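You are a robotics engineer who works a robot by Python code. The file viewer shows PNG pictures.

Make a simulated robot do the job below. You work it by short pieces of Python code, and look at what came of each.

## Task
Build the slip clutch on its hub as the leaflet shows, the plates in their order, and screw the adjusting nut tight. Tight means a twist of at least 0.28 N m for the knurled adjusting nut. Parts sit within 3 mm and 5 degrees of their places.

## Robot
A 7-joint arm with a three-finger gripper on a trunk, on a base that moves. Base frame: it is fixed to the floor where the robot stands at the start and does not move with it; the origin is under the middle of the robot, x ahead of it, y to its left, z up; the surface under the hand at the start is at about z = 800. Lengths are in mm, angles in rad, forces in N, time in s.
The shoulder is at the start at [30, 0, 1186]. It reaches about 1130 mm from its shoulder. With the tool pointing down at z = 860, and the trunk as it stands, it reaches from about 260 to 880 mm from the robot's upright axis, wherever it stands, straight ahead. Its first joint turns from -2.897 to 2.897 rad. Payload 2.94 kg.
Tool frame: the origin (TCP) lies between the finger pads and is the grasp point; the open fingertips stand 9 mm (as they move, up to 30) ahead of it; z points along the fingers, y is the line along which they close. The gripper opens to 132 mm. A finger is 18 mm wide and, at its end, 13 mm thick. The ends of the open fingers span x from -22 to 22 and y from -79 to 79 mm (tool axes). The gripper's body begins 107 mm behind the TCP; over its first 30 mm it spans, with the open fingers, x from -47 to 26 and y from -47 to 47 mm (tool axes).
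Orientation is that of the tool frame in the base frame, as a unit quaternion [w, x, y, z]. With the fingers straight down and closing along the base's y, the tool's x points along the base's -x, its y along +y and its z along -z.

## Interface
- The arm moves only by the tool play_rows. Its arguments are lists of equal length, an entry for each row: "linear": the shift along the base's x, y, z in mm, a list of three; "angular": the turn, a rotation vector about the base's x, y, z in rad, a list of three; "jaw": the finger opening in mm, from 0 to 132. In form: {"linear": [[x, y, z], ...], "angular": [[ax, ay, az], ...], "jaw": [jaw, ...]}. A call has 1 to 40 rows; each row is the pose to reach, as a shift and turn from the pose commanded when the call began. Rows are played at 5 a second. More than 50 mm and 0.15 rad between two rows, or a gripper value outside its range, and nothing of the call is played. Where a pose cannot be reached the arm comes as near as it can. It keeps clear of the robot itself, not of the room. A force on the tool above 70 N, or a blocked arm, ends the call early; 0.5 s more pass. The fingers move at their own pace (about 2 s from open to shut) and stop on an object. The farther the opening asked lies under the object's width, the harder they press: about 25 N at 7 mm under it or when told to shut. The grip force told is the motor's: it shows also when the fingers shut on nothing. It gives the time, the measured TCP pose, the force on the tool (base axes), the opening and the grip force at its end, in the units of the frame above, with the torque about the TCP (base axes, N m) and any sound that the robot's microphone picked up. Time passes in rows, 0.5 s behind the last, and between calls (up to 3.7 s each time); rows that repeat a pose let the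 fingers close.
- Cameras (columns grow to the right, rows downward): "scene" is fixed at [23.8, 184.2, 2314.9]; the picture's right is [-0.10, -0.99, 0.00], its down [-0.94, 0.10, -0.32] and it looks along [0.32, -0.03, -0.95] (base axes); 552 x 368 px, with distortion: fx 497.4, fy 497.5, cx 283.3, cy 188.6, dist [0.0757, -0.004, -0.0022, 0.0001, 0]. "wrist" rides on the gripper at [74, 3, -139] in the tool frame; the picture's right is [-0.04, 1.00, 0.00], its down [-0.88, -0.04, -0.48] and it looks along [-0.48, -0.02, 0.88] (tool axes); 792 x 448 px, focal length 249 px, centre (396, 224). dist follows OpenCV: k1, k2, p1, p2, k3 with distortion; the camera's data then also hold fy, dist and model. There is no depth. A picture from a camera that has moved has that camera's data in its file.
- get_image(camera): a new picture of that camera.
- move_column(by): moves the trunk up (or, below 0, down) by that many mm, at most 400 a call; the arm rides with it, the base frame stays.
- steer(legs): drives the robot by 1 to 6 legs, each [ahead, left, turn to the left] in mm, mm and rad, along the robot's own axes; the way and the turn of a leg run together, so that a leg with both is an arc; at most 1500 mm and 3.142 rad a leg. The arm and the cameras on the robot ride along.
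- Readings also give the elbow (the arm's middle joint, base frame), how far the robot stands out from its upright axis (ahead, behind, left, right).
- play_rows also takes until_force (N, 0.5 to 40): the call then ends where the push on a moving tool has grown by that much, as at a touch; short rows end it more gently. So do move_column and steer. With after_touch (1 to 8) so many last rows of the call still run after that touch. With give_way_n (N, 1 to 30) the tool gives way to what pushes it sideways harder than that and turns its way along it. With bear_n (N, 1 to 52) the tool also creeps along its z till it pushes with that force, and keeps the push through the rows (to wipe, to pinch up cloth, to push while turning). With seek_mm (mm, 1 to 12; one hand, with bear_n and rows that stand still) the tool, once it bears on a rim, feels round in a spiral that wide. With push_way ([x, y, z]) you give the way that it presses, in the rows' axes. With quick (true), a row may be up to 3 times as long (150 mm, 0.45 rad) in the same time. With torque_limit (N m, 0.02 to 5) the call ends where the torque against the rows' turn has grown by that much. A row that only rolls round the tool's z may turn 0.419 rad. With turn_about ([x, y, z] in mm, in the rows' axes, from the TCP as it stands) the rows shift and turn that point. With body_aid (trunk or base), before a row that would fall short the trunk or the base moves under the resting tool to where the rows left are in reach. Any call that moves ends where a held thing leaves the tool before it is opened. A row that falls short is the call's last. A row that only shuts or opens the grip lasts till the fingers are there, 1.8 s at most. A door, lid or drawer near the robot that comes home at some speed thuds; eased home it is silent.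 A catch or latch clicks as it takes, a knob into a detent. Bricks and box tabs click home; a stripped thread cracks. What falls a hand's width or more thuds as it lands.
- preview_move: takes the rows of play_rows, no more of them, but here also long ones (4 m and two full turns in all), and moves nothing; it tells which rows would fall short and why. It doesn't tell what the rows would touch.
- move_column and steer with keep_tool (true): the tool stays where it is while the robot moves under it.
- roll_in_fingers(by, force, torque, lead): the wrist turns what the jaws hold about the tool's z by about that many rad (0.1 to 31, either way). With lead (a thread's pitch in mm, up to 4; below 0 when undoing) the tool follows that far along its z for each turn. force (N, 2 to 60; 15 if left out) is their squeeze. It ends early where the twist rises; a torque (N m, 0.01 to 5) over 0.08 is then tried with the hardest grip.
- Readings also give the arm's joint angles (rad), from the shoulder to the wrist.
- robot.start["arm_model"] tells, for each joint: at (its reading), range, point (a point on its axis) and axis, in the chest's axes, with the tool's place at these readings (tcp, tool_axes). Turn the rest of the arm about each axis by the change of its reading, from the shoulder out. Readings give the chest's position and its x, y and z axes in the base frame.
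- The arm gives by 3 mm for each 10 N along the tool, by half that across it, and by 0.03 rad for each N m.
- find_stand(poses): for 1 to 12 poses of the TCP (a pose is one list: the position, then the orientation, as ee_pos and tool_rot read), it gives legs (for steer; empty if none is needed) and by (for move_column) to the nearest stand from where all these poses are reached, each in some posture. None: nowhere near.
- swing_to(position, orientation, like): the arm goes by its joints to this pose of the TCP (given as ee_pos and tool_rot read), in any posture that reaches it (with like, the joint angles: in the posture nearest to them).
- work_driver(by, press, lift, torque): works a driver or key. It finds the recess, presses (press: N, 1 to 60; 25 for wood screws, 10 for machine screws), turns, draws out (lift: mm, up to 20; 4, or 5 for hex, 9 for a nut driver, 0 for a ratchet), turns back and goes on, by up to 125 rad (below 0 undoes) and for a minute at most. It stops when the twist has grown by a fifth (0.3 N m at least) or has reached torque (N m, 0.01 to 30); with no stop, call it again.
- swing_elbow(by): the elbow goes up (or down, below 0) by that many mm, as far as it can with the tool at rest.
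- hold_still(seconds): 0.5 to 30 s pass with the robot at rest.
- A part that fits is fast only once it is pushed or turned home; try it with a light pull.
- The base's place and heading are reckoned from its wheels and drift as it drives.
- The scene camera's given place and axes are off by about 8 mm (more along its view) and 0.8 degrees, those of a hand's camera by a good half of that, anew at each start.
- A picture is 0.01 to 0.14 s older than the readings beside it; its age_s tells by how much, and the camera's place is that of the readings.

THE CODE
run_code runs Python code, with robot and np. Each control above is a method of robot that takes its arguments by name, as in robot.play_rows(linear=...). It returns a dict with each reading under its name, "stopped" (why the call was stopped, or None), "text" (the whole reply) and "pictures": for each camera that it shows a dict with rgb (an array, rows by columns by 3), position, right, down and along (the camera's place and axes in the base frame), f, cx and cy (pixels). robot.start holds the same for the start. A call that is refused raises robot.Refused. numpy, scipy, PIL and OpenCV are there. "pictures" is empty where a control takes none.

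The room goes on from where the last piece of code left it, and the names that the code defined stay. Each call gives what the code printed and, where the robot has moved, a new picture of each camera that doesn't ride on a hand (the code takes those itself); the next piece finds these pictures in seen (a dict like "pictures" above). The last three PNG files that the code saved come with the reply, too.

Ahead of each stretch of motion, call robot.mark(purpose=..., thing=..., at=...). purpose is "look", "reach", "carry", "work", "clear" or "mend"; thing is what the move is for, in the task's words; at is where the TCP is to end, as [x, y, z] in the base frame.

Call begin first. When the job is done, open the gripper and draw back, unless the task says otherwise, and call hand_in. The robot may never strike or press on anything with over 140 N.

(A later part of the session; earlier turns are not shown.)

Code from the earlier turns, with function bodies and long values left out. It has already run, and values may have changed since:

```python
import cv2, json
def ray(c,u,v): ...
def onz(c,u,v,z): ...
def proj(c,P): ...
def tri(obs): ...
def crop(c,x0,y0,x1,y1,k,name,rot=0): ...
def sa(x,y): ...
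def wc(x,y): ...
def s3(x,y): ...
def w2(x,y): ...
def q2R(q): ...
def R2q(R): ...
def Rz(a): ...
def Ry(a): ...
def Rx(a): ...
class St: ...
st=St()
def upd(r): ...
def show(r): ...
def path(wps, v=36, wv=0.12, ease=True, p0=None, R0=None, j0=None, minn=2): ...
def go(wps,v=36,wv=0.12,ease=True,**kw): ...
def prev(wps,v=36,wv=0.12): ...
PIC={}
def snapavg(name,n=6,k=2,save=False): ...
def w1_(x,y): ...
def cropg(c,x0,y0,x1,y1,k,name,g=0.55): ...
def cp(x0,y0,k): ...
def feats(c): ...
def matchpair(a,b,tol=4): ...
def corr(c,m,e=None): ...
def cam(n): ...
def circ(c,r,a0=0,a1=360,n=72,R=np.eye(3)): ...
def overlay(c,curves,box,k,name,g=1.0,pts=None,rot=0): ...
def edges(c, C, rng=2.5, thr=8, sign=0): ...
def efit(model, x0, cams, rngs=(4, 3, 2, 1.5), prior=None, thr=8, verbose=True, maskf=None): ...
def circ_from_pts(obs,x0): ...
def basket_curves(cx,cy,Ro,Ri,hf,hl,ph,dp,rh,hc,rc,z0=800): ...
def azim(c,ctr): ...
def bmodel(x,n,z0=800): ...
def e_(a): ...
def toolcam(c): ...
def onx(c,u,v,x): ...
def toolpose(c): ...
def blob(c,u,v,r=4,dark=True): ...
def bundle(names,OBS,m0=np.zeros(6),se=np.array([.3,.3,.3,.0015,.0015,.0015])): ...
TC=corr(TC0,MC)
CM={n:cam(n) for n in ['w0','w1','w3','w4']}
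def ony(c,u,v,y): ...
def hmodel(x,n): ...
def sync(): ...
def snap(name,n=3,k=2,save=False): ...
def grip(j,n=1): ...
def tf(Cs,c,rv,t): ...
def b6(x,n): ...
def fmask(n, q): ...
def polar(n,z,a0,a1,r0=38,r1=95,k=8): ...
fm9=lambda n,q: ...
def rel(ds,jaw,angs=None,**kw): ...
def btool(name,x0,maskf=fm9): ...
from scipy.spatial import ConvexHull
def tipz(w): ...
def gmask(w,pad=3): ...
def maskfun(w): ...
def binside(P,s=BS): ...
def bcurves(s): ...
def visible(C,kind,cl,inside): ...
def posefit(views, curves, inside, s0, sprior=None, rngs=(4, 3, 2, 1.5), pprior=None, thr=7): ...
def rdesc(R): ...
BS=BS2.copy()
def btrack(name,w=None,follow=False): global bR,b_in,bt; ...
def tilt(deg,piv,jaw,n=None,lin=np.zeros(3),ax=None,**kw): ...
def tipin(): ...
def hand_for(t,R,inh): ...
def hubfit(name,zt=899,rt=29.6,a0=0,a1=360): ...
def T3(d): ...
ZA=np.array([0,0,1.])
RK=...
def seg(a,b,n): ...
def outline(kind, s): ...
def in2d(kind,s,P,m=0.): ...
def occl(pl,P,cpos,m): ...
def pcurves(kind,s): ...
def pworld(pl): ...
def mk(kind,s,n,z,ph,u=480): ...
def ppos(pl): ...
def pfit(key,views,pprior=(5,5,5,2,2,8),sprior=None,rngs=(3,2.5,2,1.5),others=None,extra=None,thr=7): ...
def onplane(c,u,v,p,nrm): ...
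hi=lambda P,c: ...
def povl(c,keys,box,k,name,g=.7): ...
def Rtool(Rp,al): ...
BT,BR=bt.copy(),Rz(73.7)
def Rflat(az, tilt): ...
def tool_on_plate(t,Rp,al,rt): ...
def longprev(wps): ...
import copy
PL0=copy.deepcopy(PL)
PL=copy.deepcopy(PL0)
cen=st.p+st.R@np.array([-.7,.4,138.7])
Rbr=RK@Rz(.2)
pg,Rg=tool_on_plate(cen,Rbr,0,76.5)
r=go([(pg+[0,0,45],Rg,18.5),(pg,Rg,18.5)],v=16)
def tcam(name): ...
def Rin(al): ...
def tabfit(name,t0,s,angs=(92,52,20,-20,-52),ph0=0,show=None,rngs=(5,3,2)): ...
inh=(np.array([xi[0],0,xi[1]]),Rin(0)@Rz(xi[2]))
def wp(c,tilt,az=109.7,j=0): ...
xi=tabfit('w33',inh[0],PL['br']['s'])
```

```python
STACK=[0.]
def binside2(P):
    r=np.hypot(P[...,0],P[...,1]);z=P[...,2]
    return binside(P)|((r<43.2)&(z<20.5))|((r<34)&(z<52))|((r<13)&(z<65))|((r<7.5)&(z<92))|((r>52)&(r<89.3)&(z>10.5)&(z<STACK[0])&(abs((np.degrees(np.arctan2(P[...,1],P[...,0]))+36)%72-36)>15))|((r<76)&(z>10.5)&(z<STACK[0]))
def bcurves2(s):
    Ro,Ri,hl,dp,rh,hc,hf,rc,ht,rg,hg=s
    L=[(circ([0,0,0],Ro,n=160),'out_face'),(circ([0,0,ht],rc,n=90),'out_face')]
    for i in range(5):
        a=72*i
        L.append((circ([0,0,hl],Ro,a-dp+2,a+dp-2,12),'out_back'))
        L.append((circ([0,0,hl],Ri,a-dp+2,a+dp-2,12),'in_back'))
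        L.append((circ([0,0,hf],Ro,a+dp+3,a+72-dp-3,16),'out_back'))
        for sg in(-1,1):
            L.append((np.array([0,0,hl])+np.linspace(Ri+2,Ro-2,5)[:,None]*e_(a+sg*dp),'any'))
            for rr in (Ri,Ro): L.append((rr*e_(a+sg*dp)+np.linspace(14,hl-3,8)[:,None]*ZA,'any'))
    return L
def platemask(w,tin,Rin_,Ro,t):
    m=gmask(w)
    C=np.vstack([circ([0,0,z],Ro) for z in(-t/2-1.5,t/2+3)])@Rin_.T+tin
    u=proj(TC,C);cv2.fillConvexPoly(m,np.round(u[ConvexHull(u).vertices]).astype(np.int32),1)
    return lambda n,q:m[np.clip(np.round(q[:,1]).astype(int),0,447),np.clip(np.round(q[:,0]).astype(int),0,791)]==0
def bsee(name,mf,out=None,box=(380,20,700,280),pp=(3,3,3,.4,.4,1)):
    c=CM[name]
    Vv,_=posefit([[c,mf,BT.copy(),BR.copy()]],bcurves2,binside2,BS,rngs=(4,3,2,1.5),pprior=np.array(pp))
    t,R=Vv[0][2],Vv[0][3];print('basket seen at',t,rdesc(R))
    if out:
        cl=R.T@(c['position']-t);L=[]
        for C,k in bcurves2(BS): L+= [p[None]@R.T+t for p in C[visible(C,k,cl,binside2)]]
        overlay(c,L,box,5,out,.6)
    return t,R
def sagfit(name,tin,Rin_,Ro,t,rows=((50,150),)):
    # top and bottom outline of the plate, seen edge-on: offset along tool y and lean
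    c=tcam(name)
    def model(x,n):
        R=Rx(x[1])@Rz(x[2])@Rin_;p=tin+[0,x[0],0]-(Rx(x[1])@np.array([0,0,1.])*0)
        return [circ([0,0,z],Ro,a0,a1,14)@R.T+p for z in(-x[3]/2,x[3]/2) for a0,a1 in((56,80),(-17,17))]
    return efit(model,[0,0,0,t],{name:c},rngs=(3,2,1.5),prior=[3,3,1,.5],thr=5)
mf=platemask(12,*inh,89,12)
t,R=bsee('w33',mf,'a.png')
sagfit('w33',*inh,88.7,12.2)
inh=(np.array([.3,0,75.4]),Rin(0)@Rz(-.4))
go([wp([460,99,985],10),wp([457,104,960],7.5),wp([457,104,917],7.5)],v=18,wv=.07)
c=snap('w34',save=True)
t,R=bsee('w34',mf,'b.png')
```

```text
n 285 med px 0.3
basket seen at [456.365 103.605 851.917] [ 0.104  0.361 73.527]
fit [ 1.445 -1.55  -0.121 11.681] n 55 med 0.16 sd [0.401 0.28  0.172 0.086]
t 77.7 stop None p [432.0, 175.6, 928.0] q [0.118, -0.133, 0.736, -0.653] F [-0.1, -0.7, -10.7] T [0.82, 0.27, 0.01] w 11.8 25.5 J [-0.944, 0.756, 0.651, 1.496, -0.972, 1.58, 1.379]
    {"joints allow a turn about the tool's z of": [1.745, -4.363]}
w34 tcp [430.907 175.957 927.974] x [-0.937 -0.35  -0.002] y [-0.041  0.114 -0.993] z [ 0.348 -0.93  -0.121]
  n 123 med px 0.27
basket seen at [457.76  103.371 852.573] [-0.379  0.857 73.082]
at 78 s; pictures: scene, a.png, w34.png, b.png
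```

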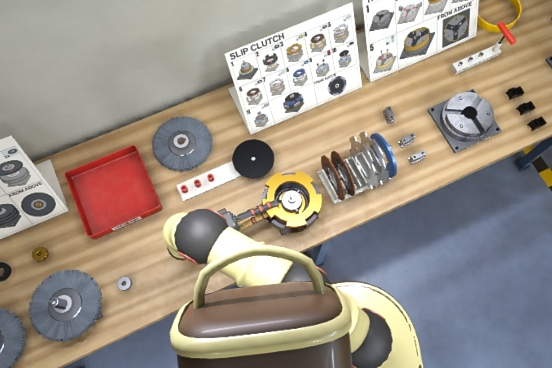

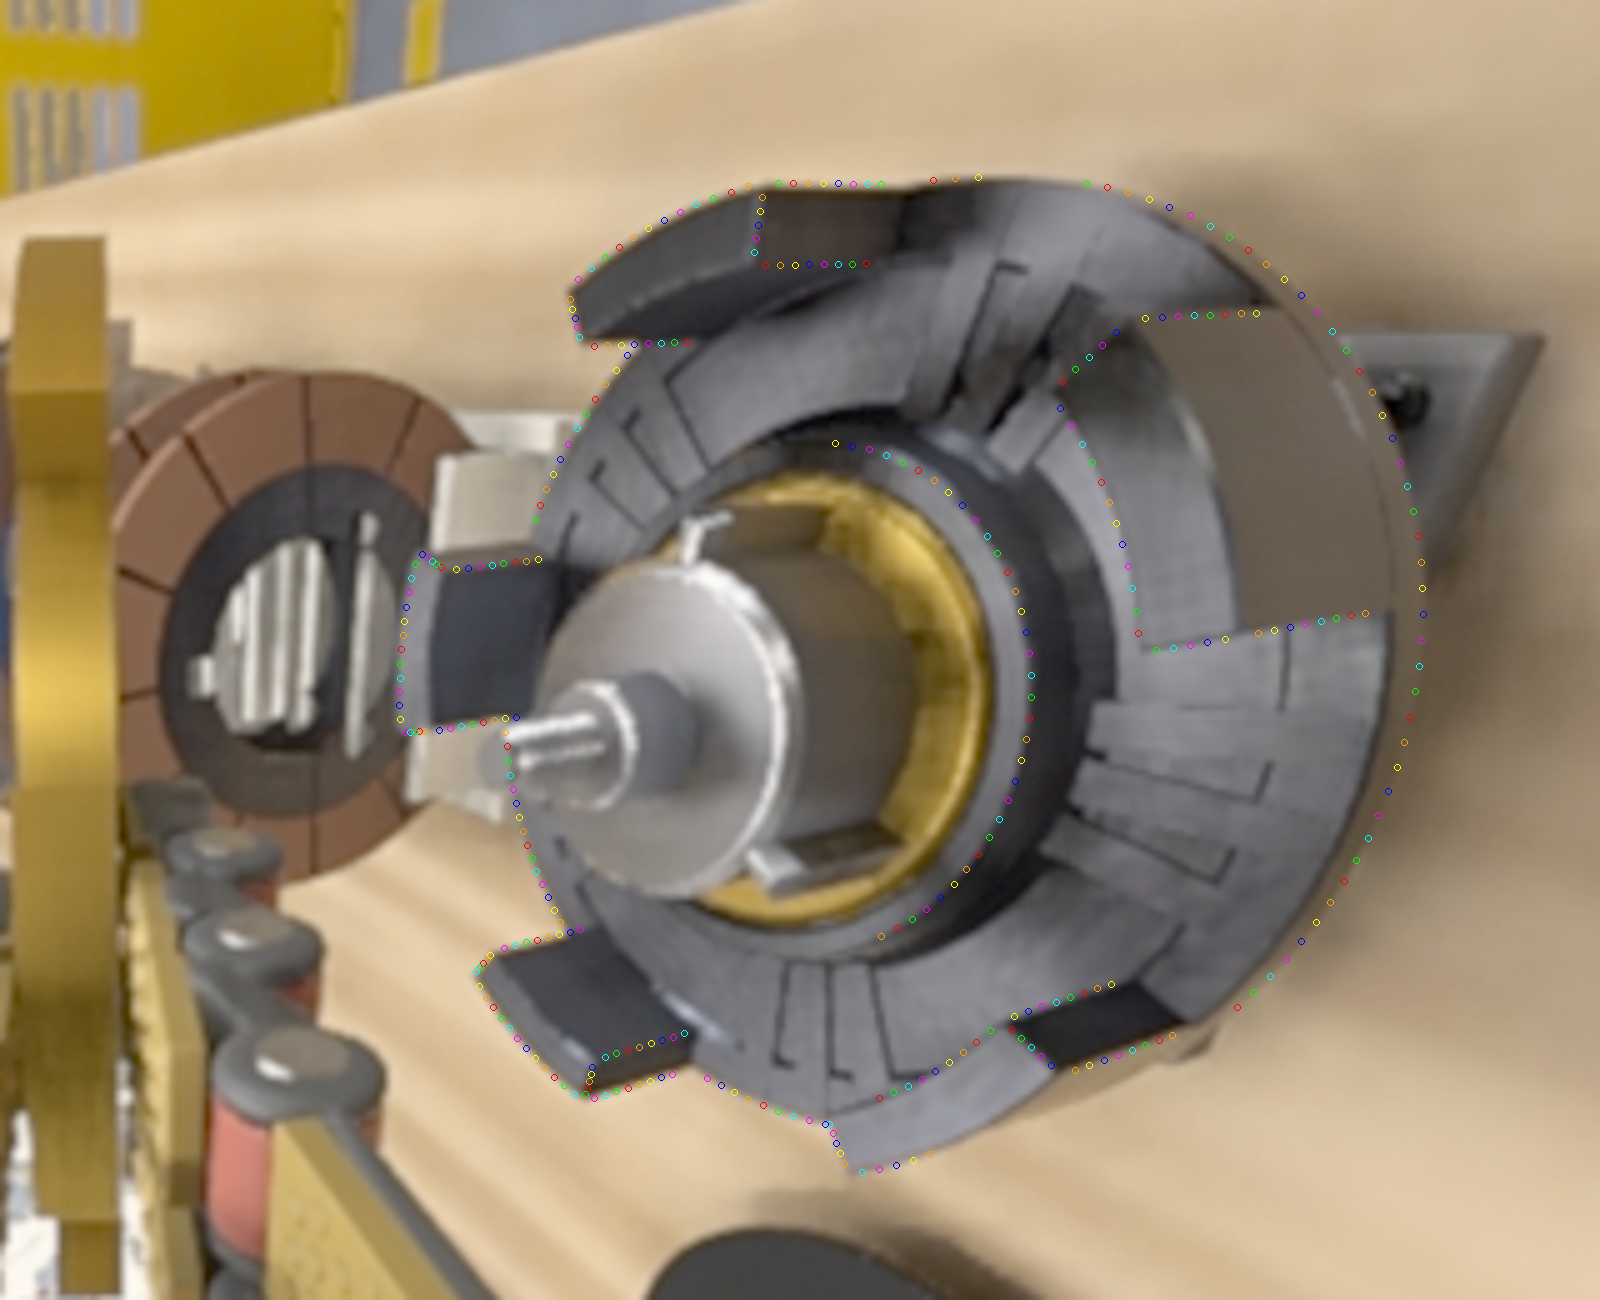

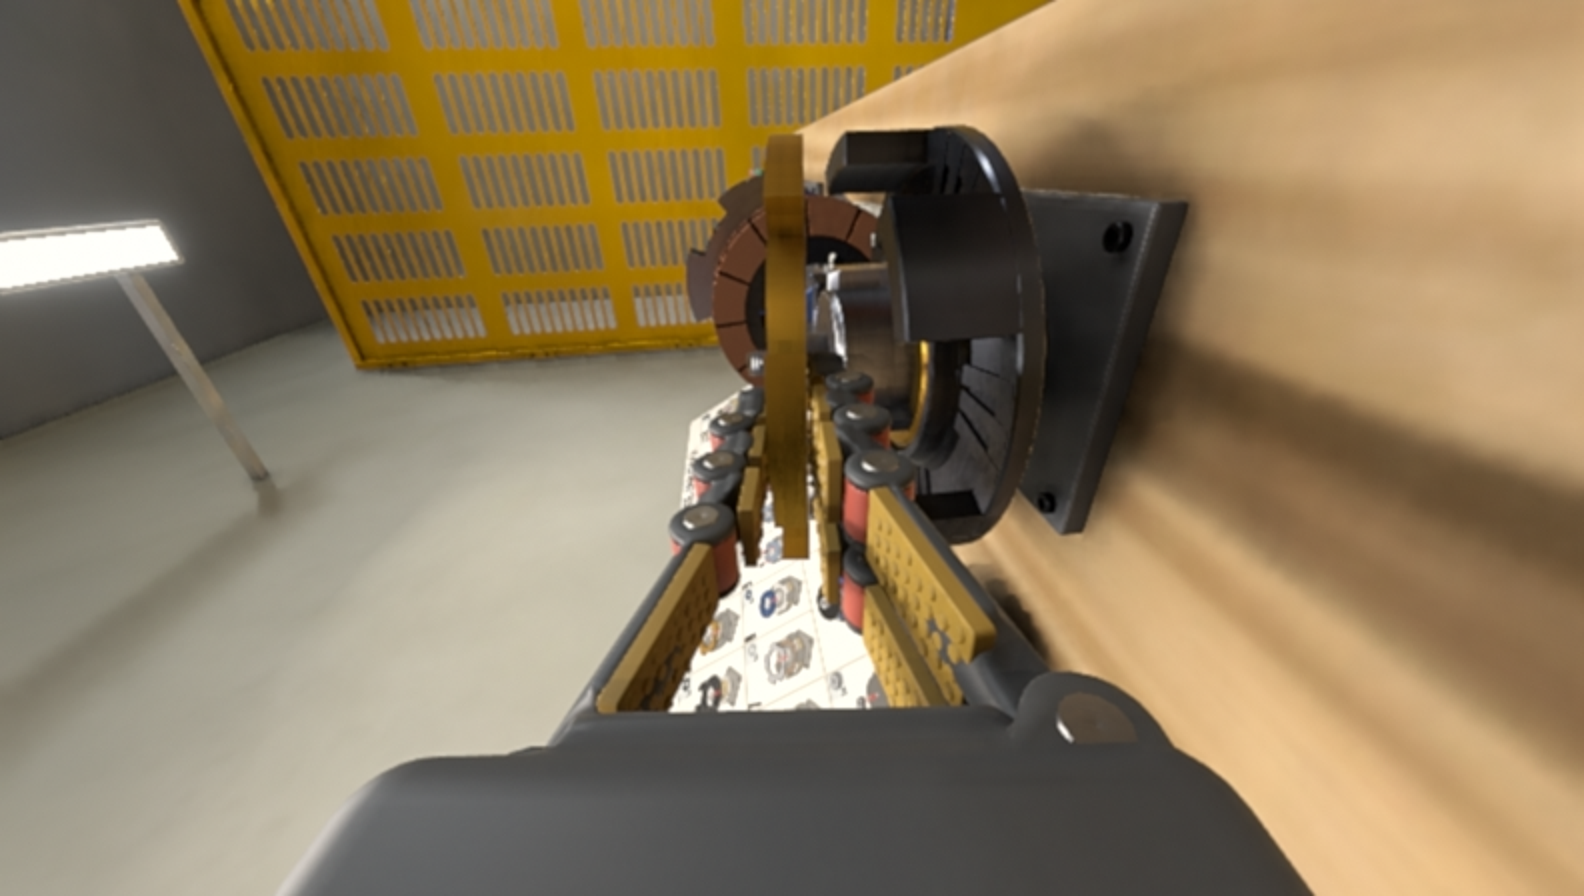

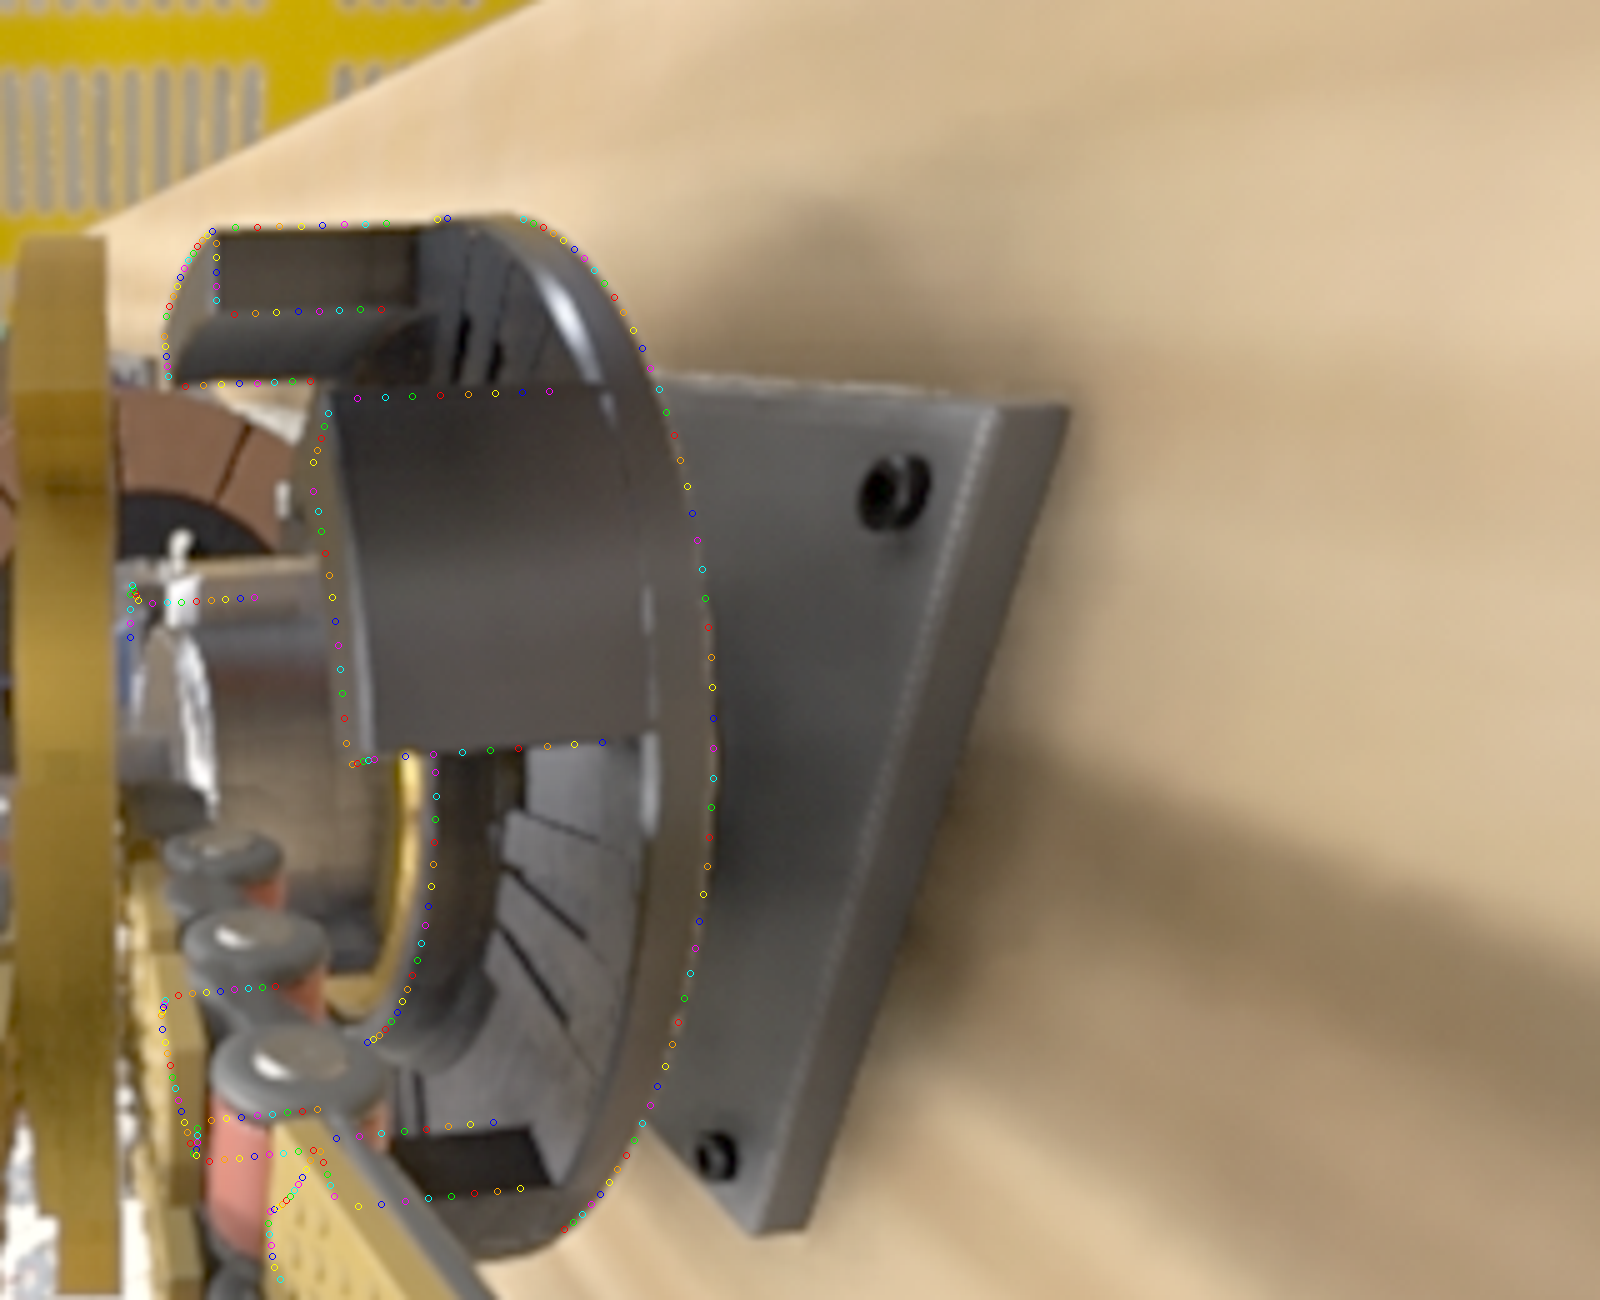

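```python
inh=(np.array([.3,1.4,75.4]),Rx(-1.5)@Rin(0)@Rz(-.4))
def plate_now(): return st.p+st.R@inh[0],st.R@inh[1]
def report(t,R):
    pc,pR=plate_now();d=pc-t;yaw=rdesc(R)[2];ax=e_(yaw+36)
    print('plate vs basket: along %.1f across %.1f up %.1f  tilt %.1f roll %.1f yaw %.1f'%(d@ax,d@e_(yaw+126),d[2],-np.degrees(pR[:,2]@ax),np.degrees(pR[:,2]@e_(yaw+126)),np.degrees(np.arctan2(pR[1,0],pR[0,0]))))
report(t,R)
tb=t.copy();yb=73.25
def wpb(h,tilt,az,along=0,j=0):
    p,R=hand_for(tb+[0,0,h]+e_(109.6)*along,Rflat(az,tilt),inh);return (p,R,j)
p1,R1,_=wpb(58,8.3,yb+36,.3);p2,R2,_=wpb(26,8.3,yb+36,.3)
rows=path([(p1,R1,0),(p2,R2,0)],v=4.5,wv=.01)
r=robot.play_rows(**rows,until_force=3.5);upd(r);show(r)
c=snap('w35')
t,R=bsee('w35',mf,'b.png',box=(330,40,620,300));report(t,R)
```

```text
plate vs basket: along 2.7 across 0.1 up 64.9  tilt 8.4 roll -0.1 yaw 110.1
t 79.3 stop stopped in row 6: the force on the tool changed by as much as was asked; the commanded pose now lies on the row's line, as far along as the tool got p [433.1, 173.4, 916.9] q [0.11, -0.124, 0.731, -0.662] F [-0.3, -0.7, -11.3] T [0.78, 0.29, 0.0] w 11.8 24.9 J [-0.934, 0.799, 0.646, 1.459, -0.963, 1.602, 1.377]
    {"joints allow a turn about the tool's z of": [1.745, -4.363], 'stopped in row 6': "the force on the tool changed by as much as was asked; the commanded pose now lies on the row's line, as far along as the tool got"}
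w35 tcp [432.914 173.329 916.508] x [-0.945 -0.327  0.004] y [-0.037  0.094 -0.995] z [ 0.325 -0.94  -0.101]
  n 95 med px 0.18
basket seen at [456.751 104.846 852.188] [-0.113 -0.039 74.028]
plate vs basket: along -2.4 across 0.5 up 55.3  tilt 7.3 roll -0.1 yaw 108.6
at 79 s; pictures: scene, b.png
```

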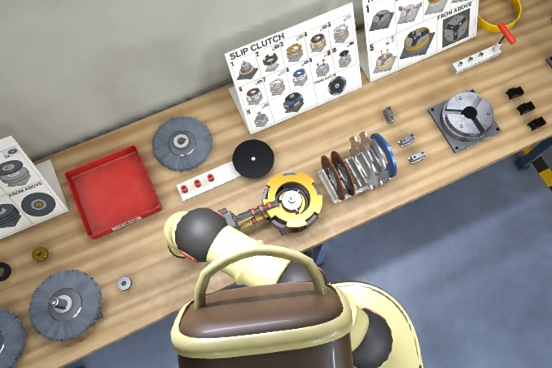

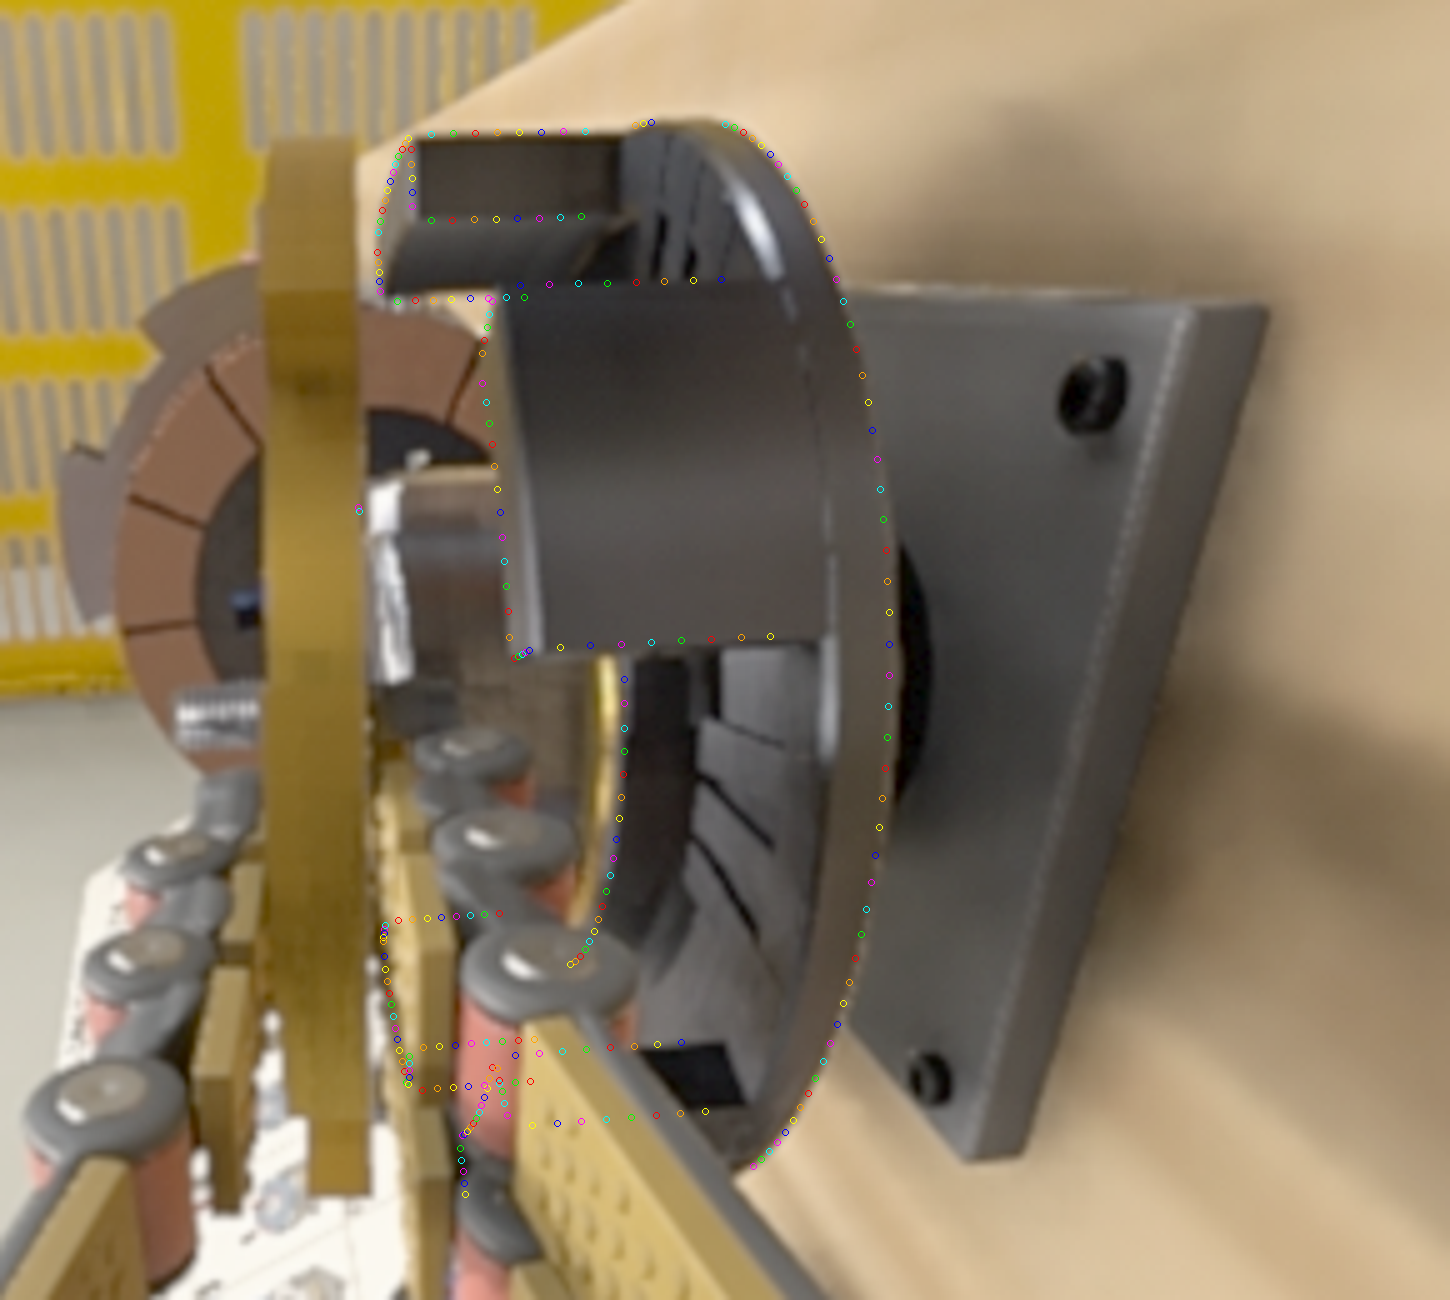

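```python
def nudge(along=0,across=0,up=0,yaw=0,tilt=0,roll=0,n=3,jaw=None,**kw):
    pc,_=plate_now()
    d=e_(109.6)*along+e_(199.6)*across+ZA*up
    a=np.radians(ZA*yaw+e_(19.6)*tilt+e_(109.6)*-roll*-1)
    ss=np.arange(1,n+1)/n
    return rel([d*s for s in ss],st.jaw if jaw is None else jaw,[a*s for s in ss],turn_about=(pc-st.p).tolist(),**kw)
st.jaw=0
nudge(along=1.9,across=-.3,up=1,yaw=1.1,tilt=.5)
c=snap('w36')
t,R=bsee('w36',mf);report(t,R);report(BT,BR)
S=robot.get_image(camera='scene')['pictures']['scene']
crop(S,255,165,335,240,12,'a.png')
```

```text
t 80.2 stop None p [433.1, 176.2, 919.1] q [0.116, -0.132, 0.736, -0.653] F [0.1, 0.3, -10.6] T [0.8, 0.26, 0.0] w 11.8 25.1 J [-0.942, 0.778, 0.651, 1.478, -0.972, 1.58, 1.381]
    {"joints allow a turn about the tool's z of": [1.745, -4.363]}
w36 tcp [431.675 175.342 917.403] x [-0.938 -0.345  0.002] y [-0.042  0.11  -0.993] z [ 0.343 -0.932 -0.118]
  n 95 med px 0.24
basket seen at [456.547 105.341 851.995] [-0.159 -0.024 73.676]
plate vs basket: along -0.4 across -0.5 up 55.1  tilt 8.2 roll -0.2 yaw 109.8
plate vs basket: along 0.6 across -0.4 up 57.1  tilt 8.2 roll -0.2 yaw 109.8
at 80 s; pictures: scene, a.png
```

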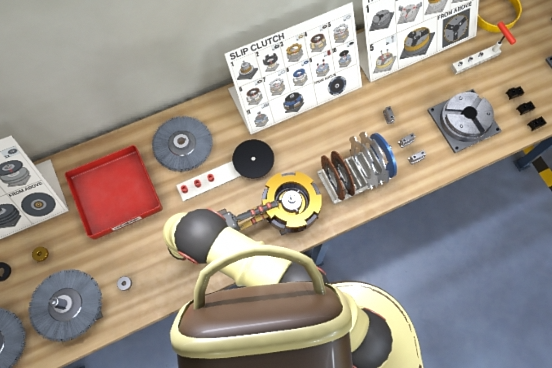

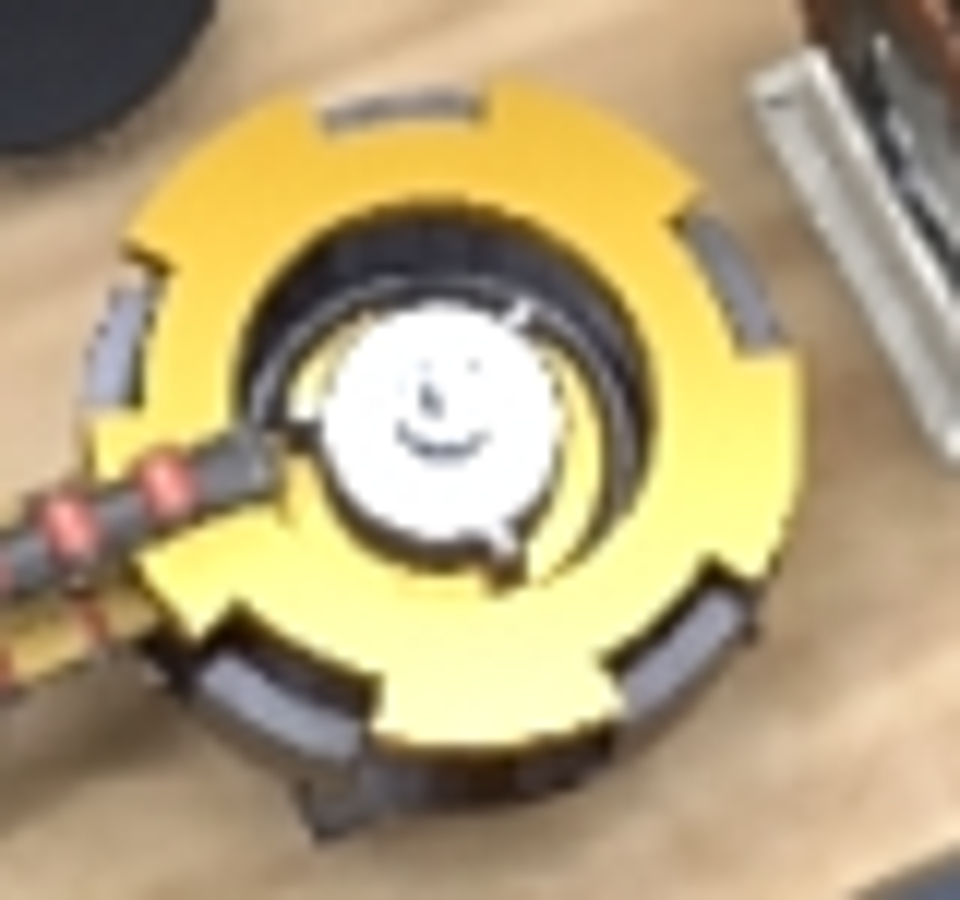

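```python
d=e_(199.6)*.4+e_(109.6)*.2
r=rel([d*min(1,z/3)+[0,0,-z] for z in(1.5,4,7,10,13,16,19,21,23,24.5,26,27,28,29)],0,until_force=4)
c=snap('w37')
t,R=bsee('w37',mf,'b.png',box=(330,40,620,300));report(t,R);report(BT,BR)
```

```text
t 83.6 stop stopped in row 14: the force on the tool changed by as much as was asked; the commanded pose now lies on the row's line, as far along as the tool got p [431.8, 175.6, 890.7] q [0.116, -0.132, 0.736, -0.653] F [0.4, 0.4, -11.0] T [0.79, 0.24, 0.02] w 11.8 24.7 J [-0.942, 0.838, 0.656, 1.433, -0.97, 1.569, 1.398]
    {"joints allow a turn about the tool's z of": [1.745, -4.363], 'stopped in row 14': "the force on the tool changed by as much as was asked; the commanded pose now lies on the row's line, as far along as the tool got"}
w37 tcp [431.788 176.347 891.777] x [-0.938 -0.346  0.001] y [-0.042  0.109 -0.993] z [ 0.344 -0.932 -0.117]
  n 56 med px 0.3
basket seen at [458.458 101.26  850.16 ] [ 0.839  0.974 72.35 ]
plate vs basket: along 5.0 across -0.5 up 31.4  tilt 8.2 roll -0.3 yaw 109.8
plate vs basket: along 1.5 across -0.9 up 31.6  tilt 8.2 roll -0.1 yaw 109.8
at 84 s; pictures: scene, b.png
```

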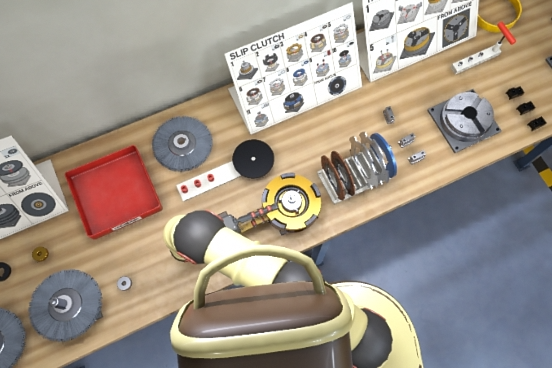

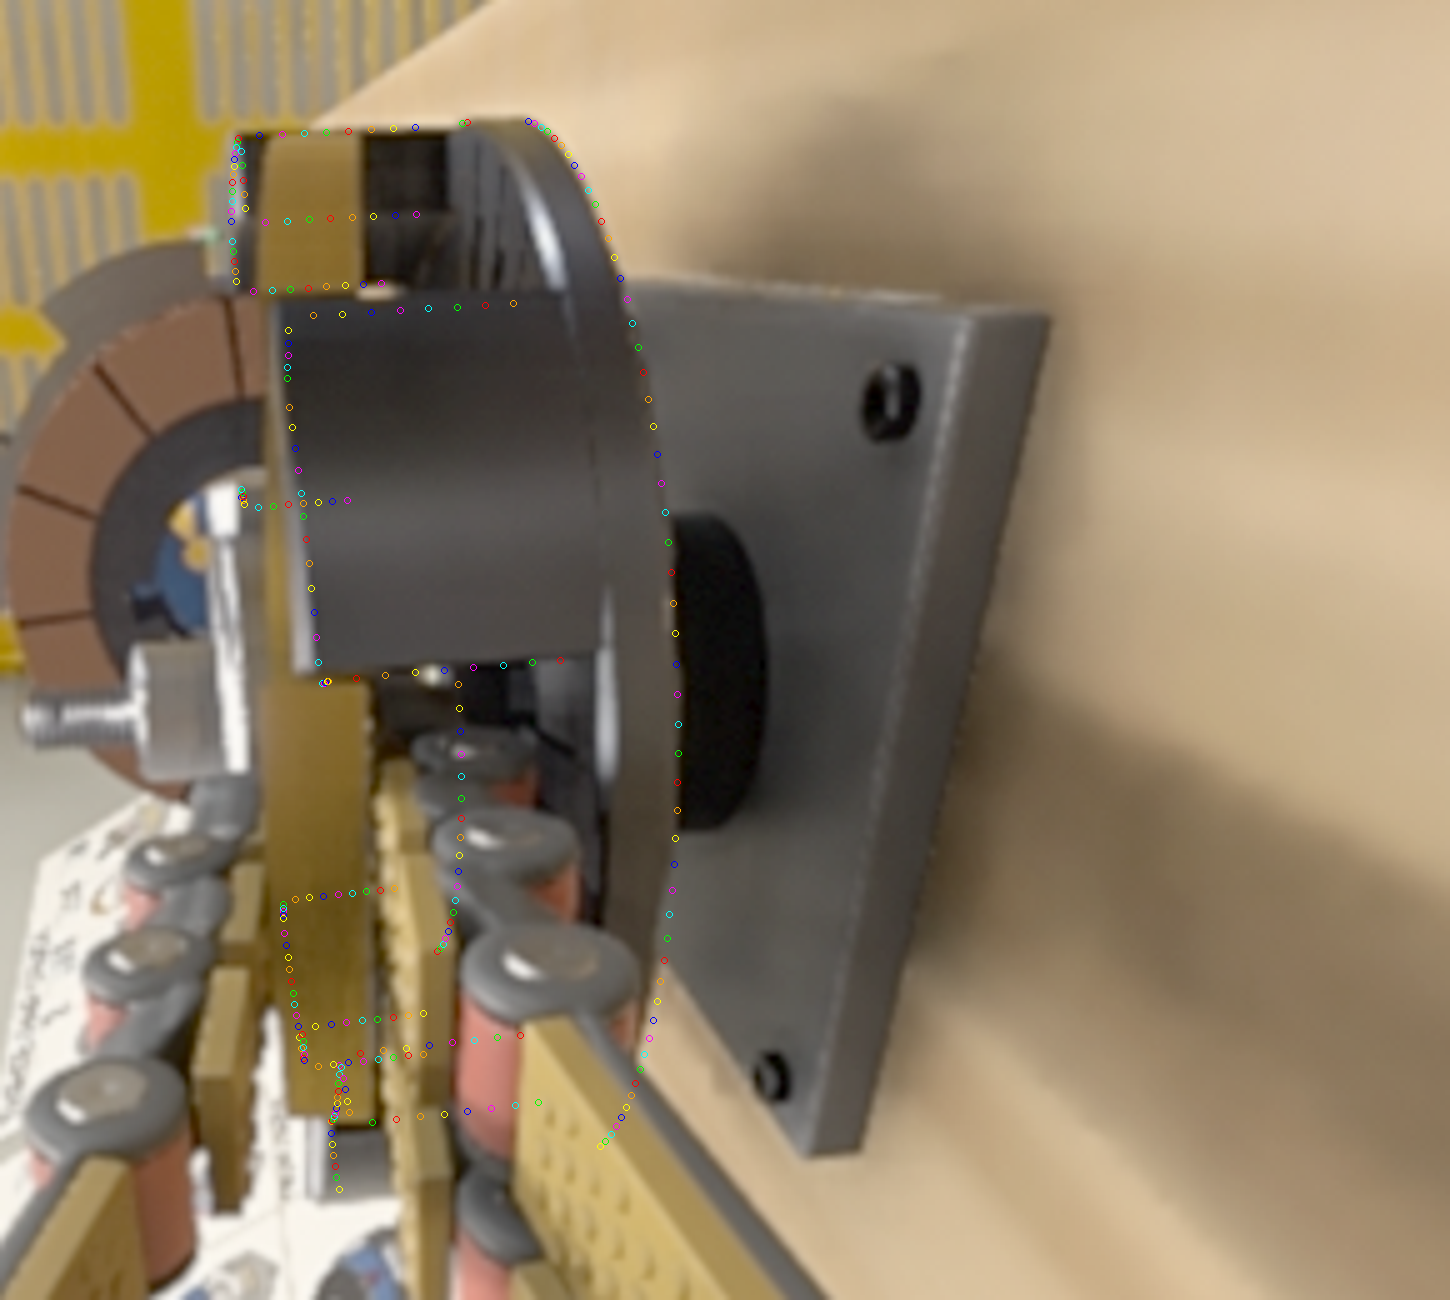

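```python
robot.mark(purpose='clear',thing='brass plate',at=(st.p+e_(109.6)*62).tolist())
rel([[0,0,.3],[0,0,.8],[0,0,1.2],[0,0,1.2]],18)
c=snap('w38');cropg(PIC['w38'],330,40,620,300,4,'a.png',.6)
E=e_(109.6)
r=rel([E*s+[0,0,-z] for s,z in((2,0),(5,0),(9,1),(13,3),(18,4),(24,4.5),(30,5),(35,6),(40,6.5),(45,6.5),(52,6),(62,3))],18)
print(r['text'])
c=snap('w39');cropg(PIC['w39'],330,40,620,300,4,'b.png',.6)
```

```text
t 84.8 stop None p [432.0, 176.0, 894.2] q [0.119, -0.133, 0.735, -0.655] F [0.5, 3.0, 1.5] T [0.03, -0.04, 0.08] w 17.7 0.0 J [-0.944, 0.834, 0.658, 1.436, -0.976, 1.571, 1.398]
    {"joints allow a turn about the tool's z of": [1.745, -4.363]}
w38 tcp [432.258 176.221 894.026] x [-0.937 -0.35  -0.   ] y [-0.04   0.107 -0.993] z [ 0.348 -0.93  -0.114]
t 87.6 stop None p [411.0, 234.1, 889.7] q [0.118, -0.133, 0.735, -0.654] F [0.2, 0.2, 0.0] T [-0.03, 0.0, 0.01] w 17.9 0.0 J [-1.033, 0.895, 0.613, 1.347, -0.888, 1.632, 1.353]
    {"joints allow a turn about the tool's z of": [1.745, -4.363]}
clock: 87.6
ee_pos: [411.0, 234.1, 889.7]
tool_rot: [0.118, -0.133, 0.735, -0.654]
contact_force: [0.2, 0.2, 0.0]
wrist_torque: [-0.03, 0.0, 0.01]
gripper_width: 17.9
grip_force: 0.0
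joint angles: [-1.033, 0.895, 0.613, 1.347, -0.888, 1.632, 1.353]
elbow: [236.5, 342.5, 1308.7]
joints allow a turn about the tool's z of: [1.745, -4.363]
trunk travel left (down, up): [-261.0, 279.0]
robot x, y, heading: [2.3, -0.6, -0.002]
stands out: [441.0, 270.0, 542.0, 270.0]
chest position: [4.2, 6.9, 1196.6]
chest axes: [[1.0, 0.0, -0.0033], [0.0, 1.0, -0.0052], [0.0033, 0.0052, 1.0]]
w39 tcp [411.466 233.367 889.921] x [-0.937 -0.35   0.001] y [-0.042  0.109 -0.993] z [ 0.347 -0.93  -0.117]
at 88 s; pictures: scene, a.png, b.png
```

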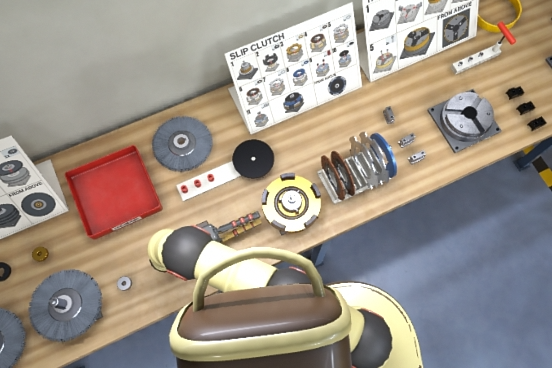

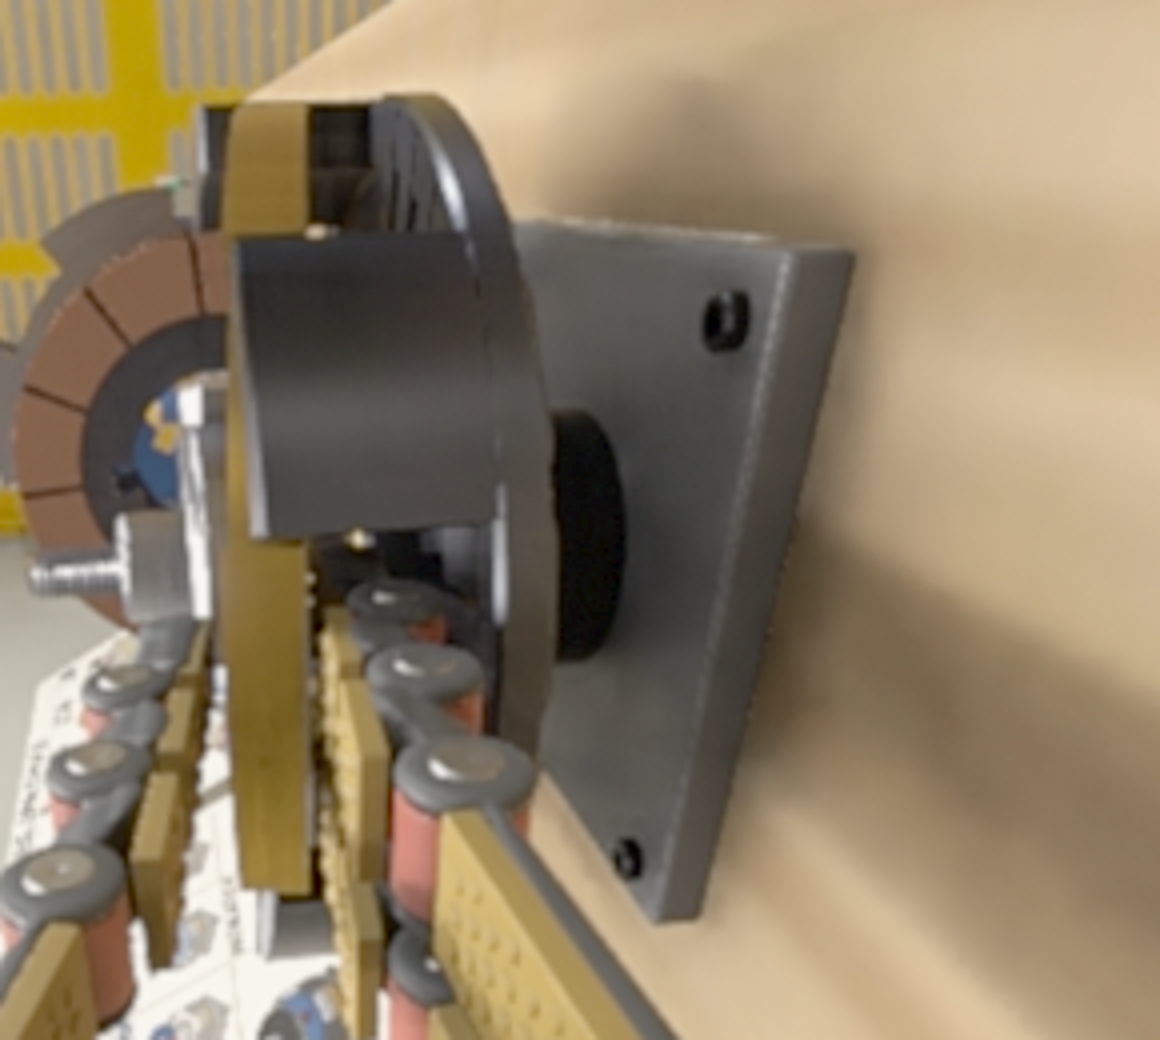

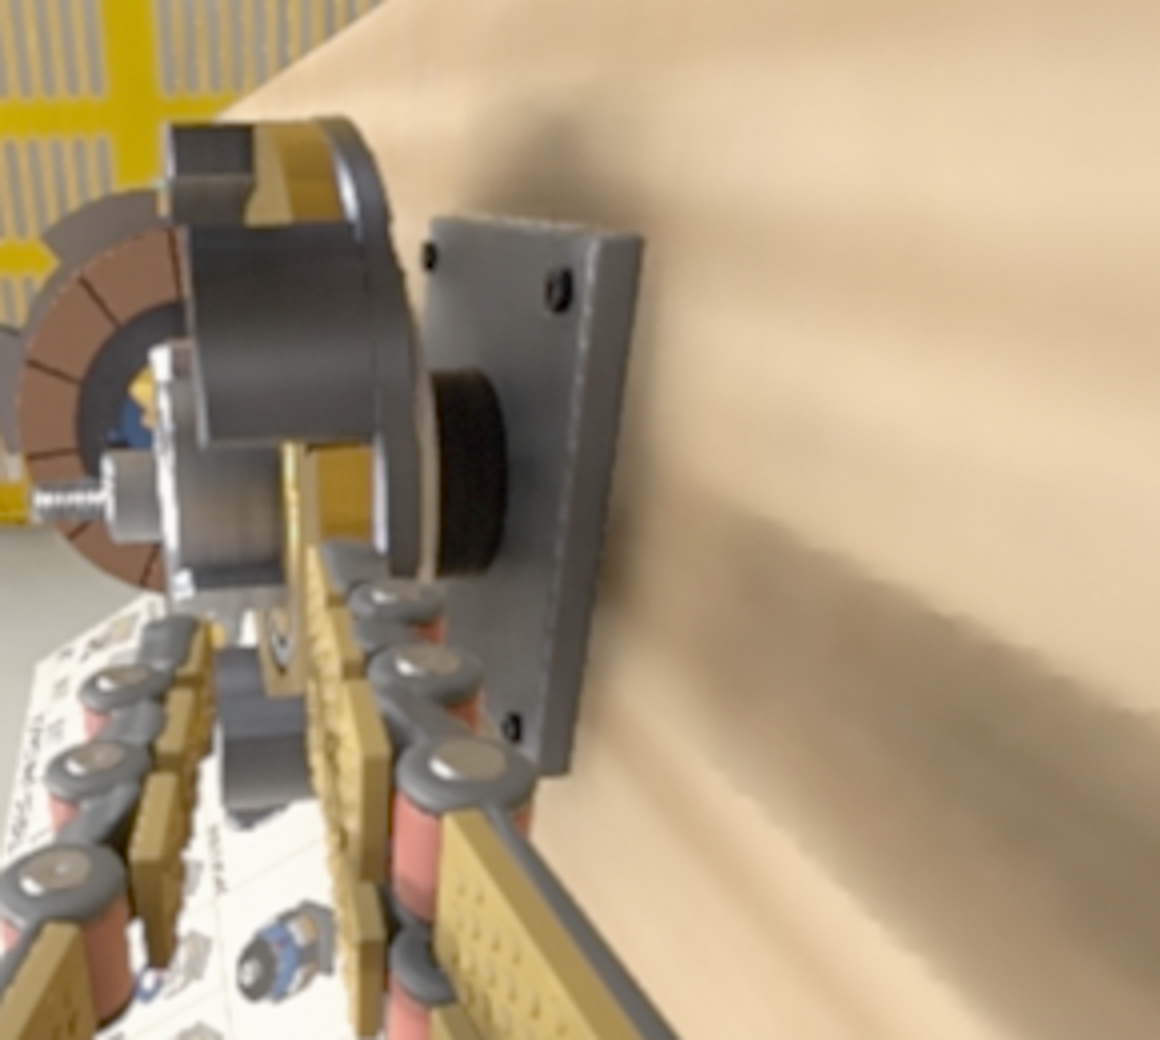

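```python
STACK[0]=21
t,R=bsee('w39',maskfun(18))
c=CM['w39']
ax=t[:2]
def hubl(ax,z0,hb=50.5,rb=31.2,hs=64.5,rs=11.7,ht=88,rt=5): 
    return [circ([*ax,z0+20.3],42),circ([*ax,z0+hb],rb-1.5),circ([*ax,z0+hb-1.5],rb),circ([*ax,z0+hs],rs),circ([*ax,z0+ht],rt),circ([*ax,z0+20.5],88.7),circ([*ax,z0+41.3],89.4),circ([*ax,z0+8.5],89.4)]
overlay(c,hubl(ax,t[2]),(330,60,470,250),8,'a.png',.6)
PL['br']['t']=np.array([0,0,0.])
for n in ['w33','w34','w35','w39']:
    PL['f1']=copy.deepcopy(PL0['f1'])
    m=gmask(12)
    def ex(P,c):
        ok=P[:,2]>850
        d=c['position']-P;Q=P[:,None]+d[:,None]*np.linspace(0,1,150)[None,:,None]
        return ok&~binside2((Q-BT)@BR).any(1)
    pfit('f1',[(CM[n],mf if n!='w39' else maskfun(18))],sprior=[.01,2,1,1,.01],extra=ex,others=[],pprior=(3,3,3,.5,.5,8))
    if n=='w33': povl(CM[n],['f1'],(395,85,495,205),11,'b.png',.55)
```

```text
n 115 med px 0.22
basket seen at [457.669 105.226 851.327] [ 0.659  0.034 73.897]
f1 u 478.8 n 201.2 z 885.1 lean -0.70 yaw -0.16 ph -5.5 [73.886 36.1    5.144 32.1    4.404] n 152 med 0.23 sd [0.4  0.16 0.6  0.25 0.37 0.31]
f1 u 480.2 n 197.8 z 884.4 lean -0.64 yaw -0.10 ph -7.4 [73.886 41.253  5.553 32.887  4.404] n 42 med 0.08 sd [0.25 0.32 1.82 0.51 0.52 1.72]
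f1 u 479.5 n 198.5 z 882.8 lean -0.69 yaw -0.04 ph -5.6 [73.886 40.123  5.694 31.643  4.404] n 36 med 0.08 sd [0.31 0.34 2.69 0.5  0.5  1.97]
f1 u 481.3 n 199.2 z 883.5 lean -0.60 yaw -0.12 ph -4.6 [73.886 38.874  5.628 33.195  4.404] n 46 med 0.1 sd [0.48 0.75 2.73 0.51 0.55 1.75]
at 88 s; pictures: a.png, b.png
```

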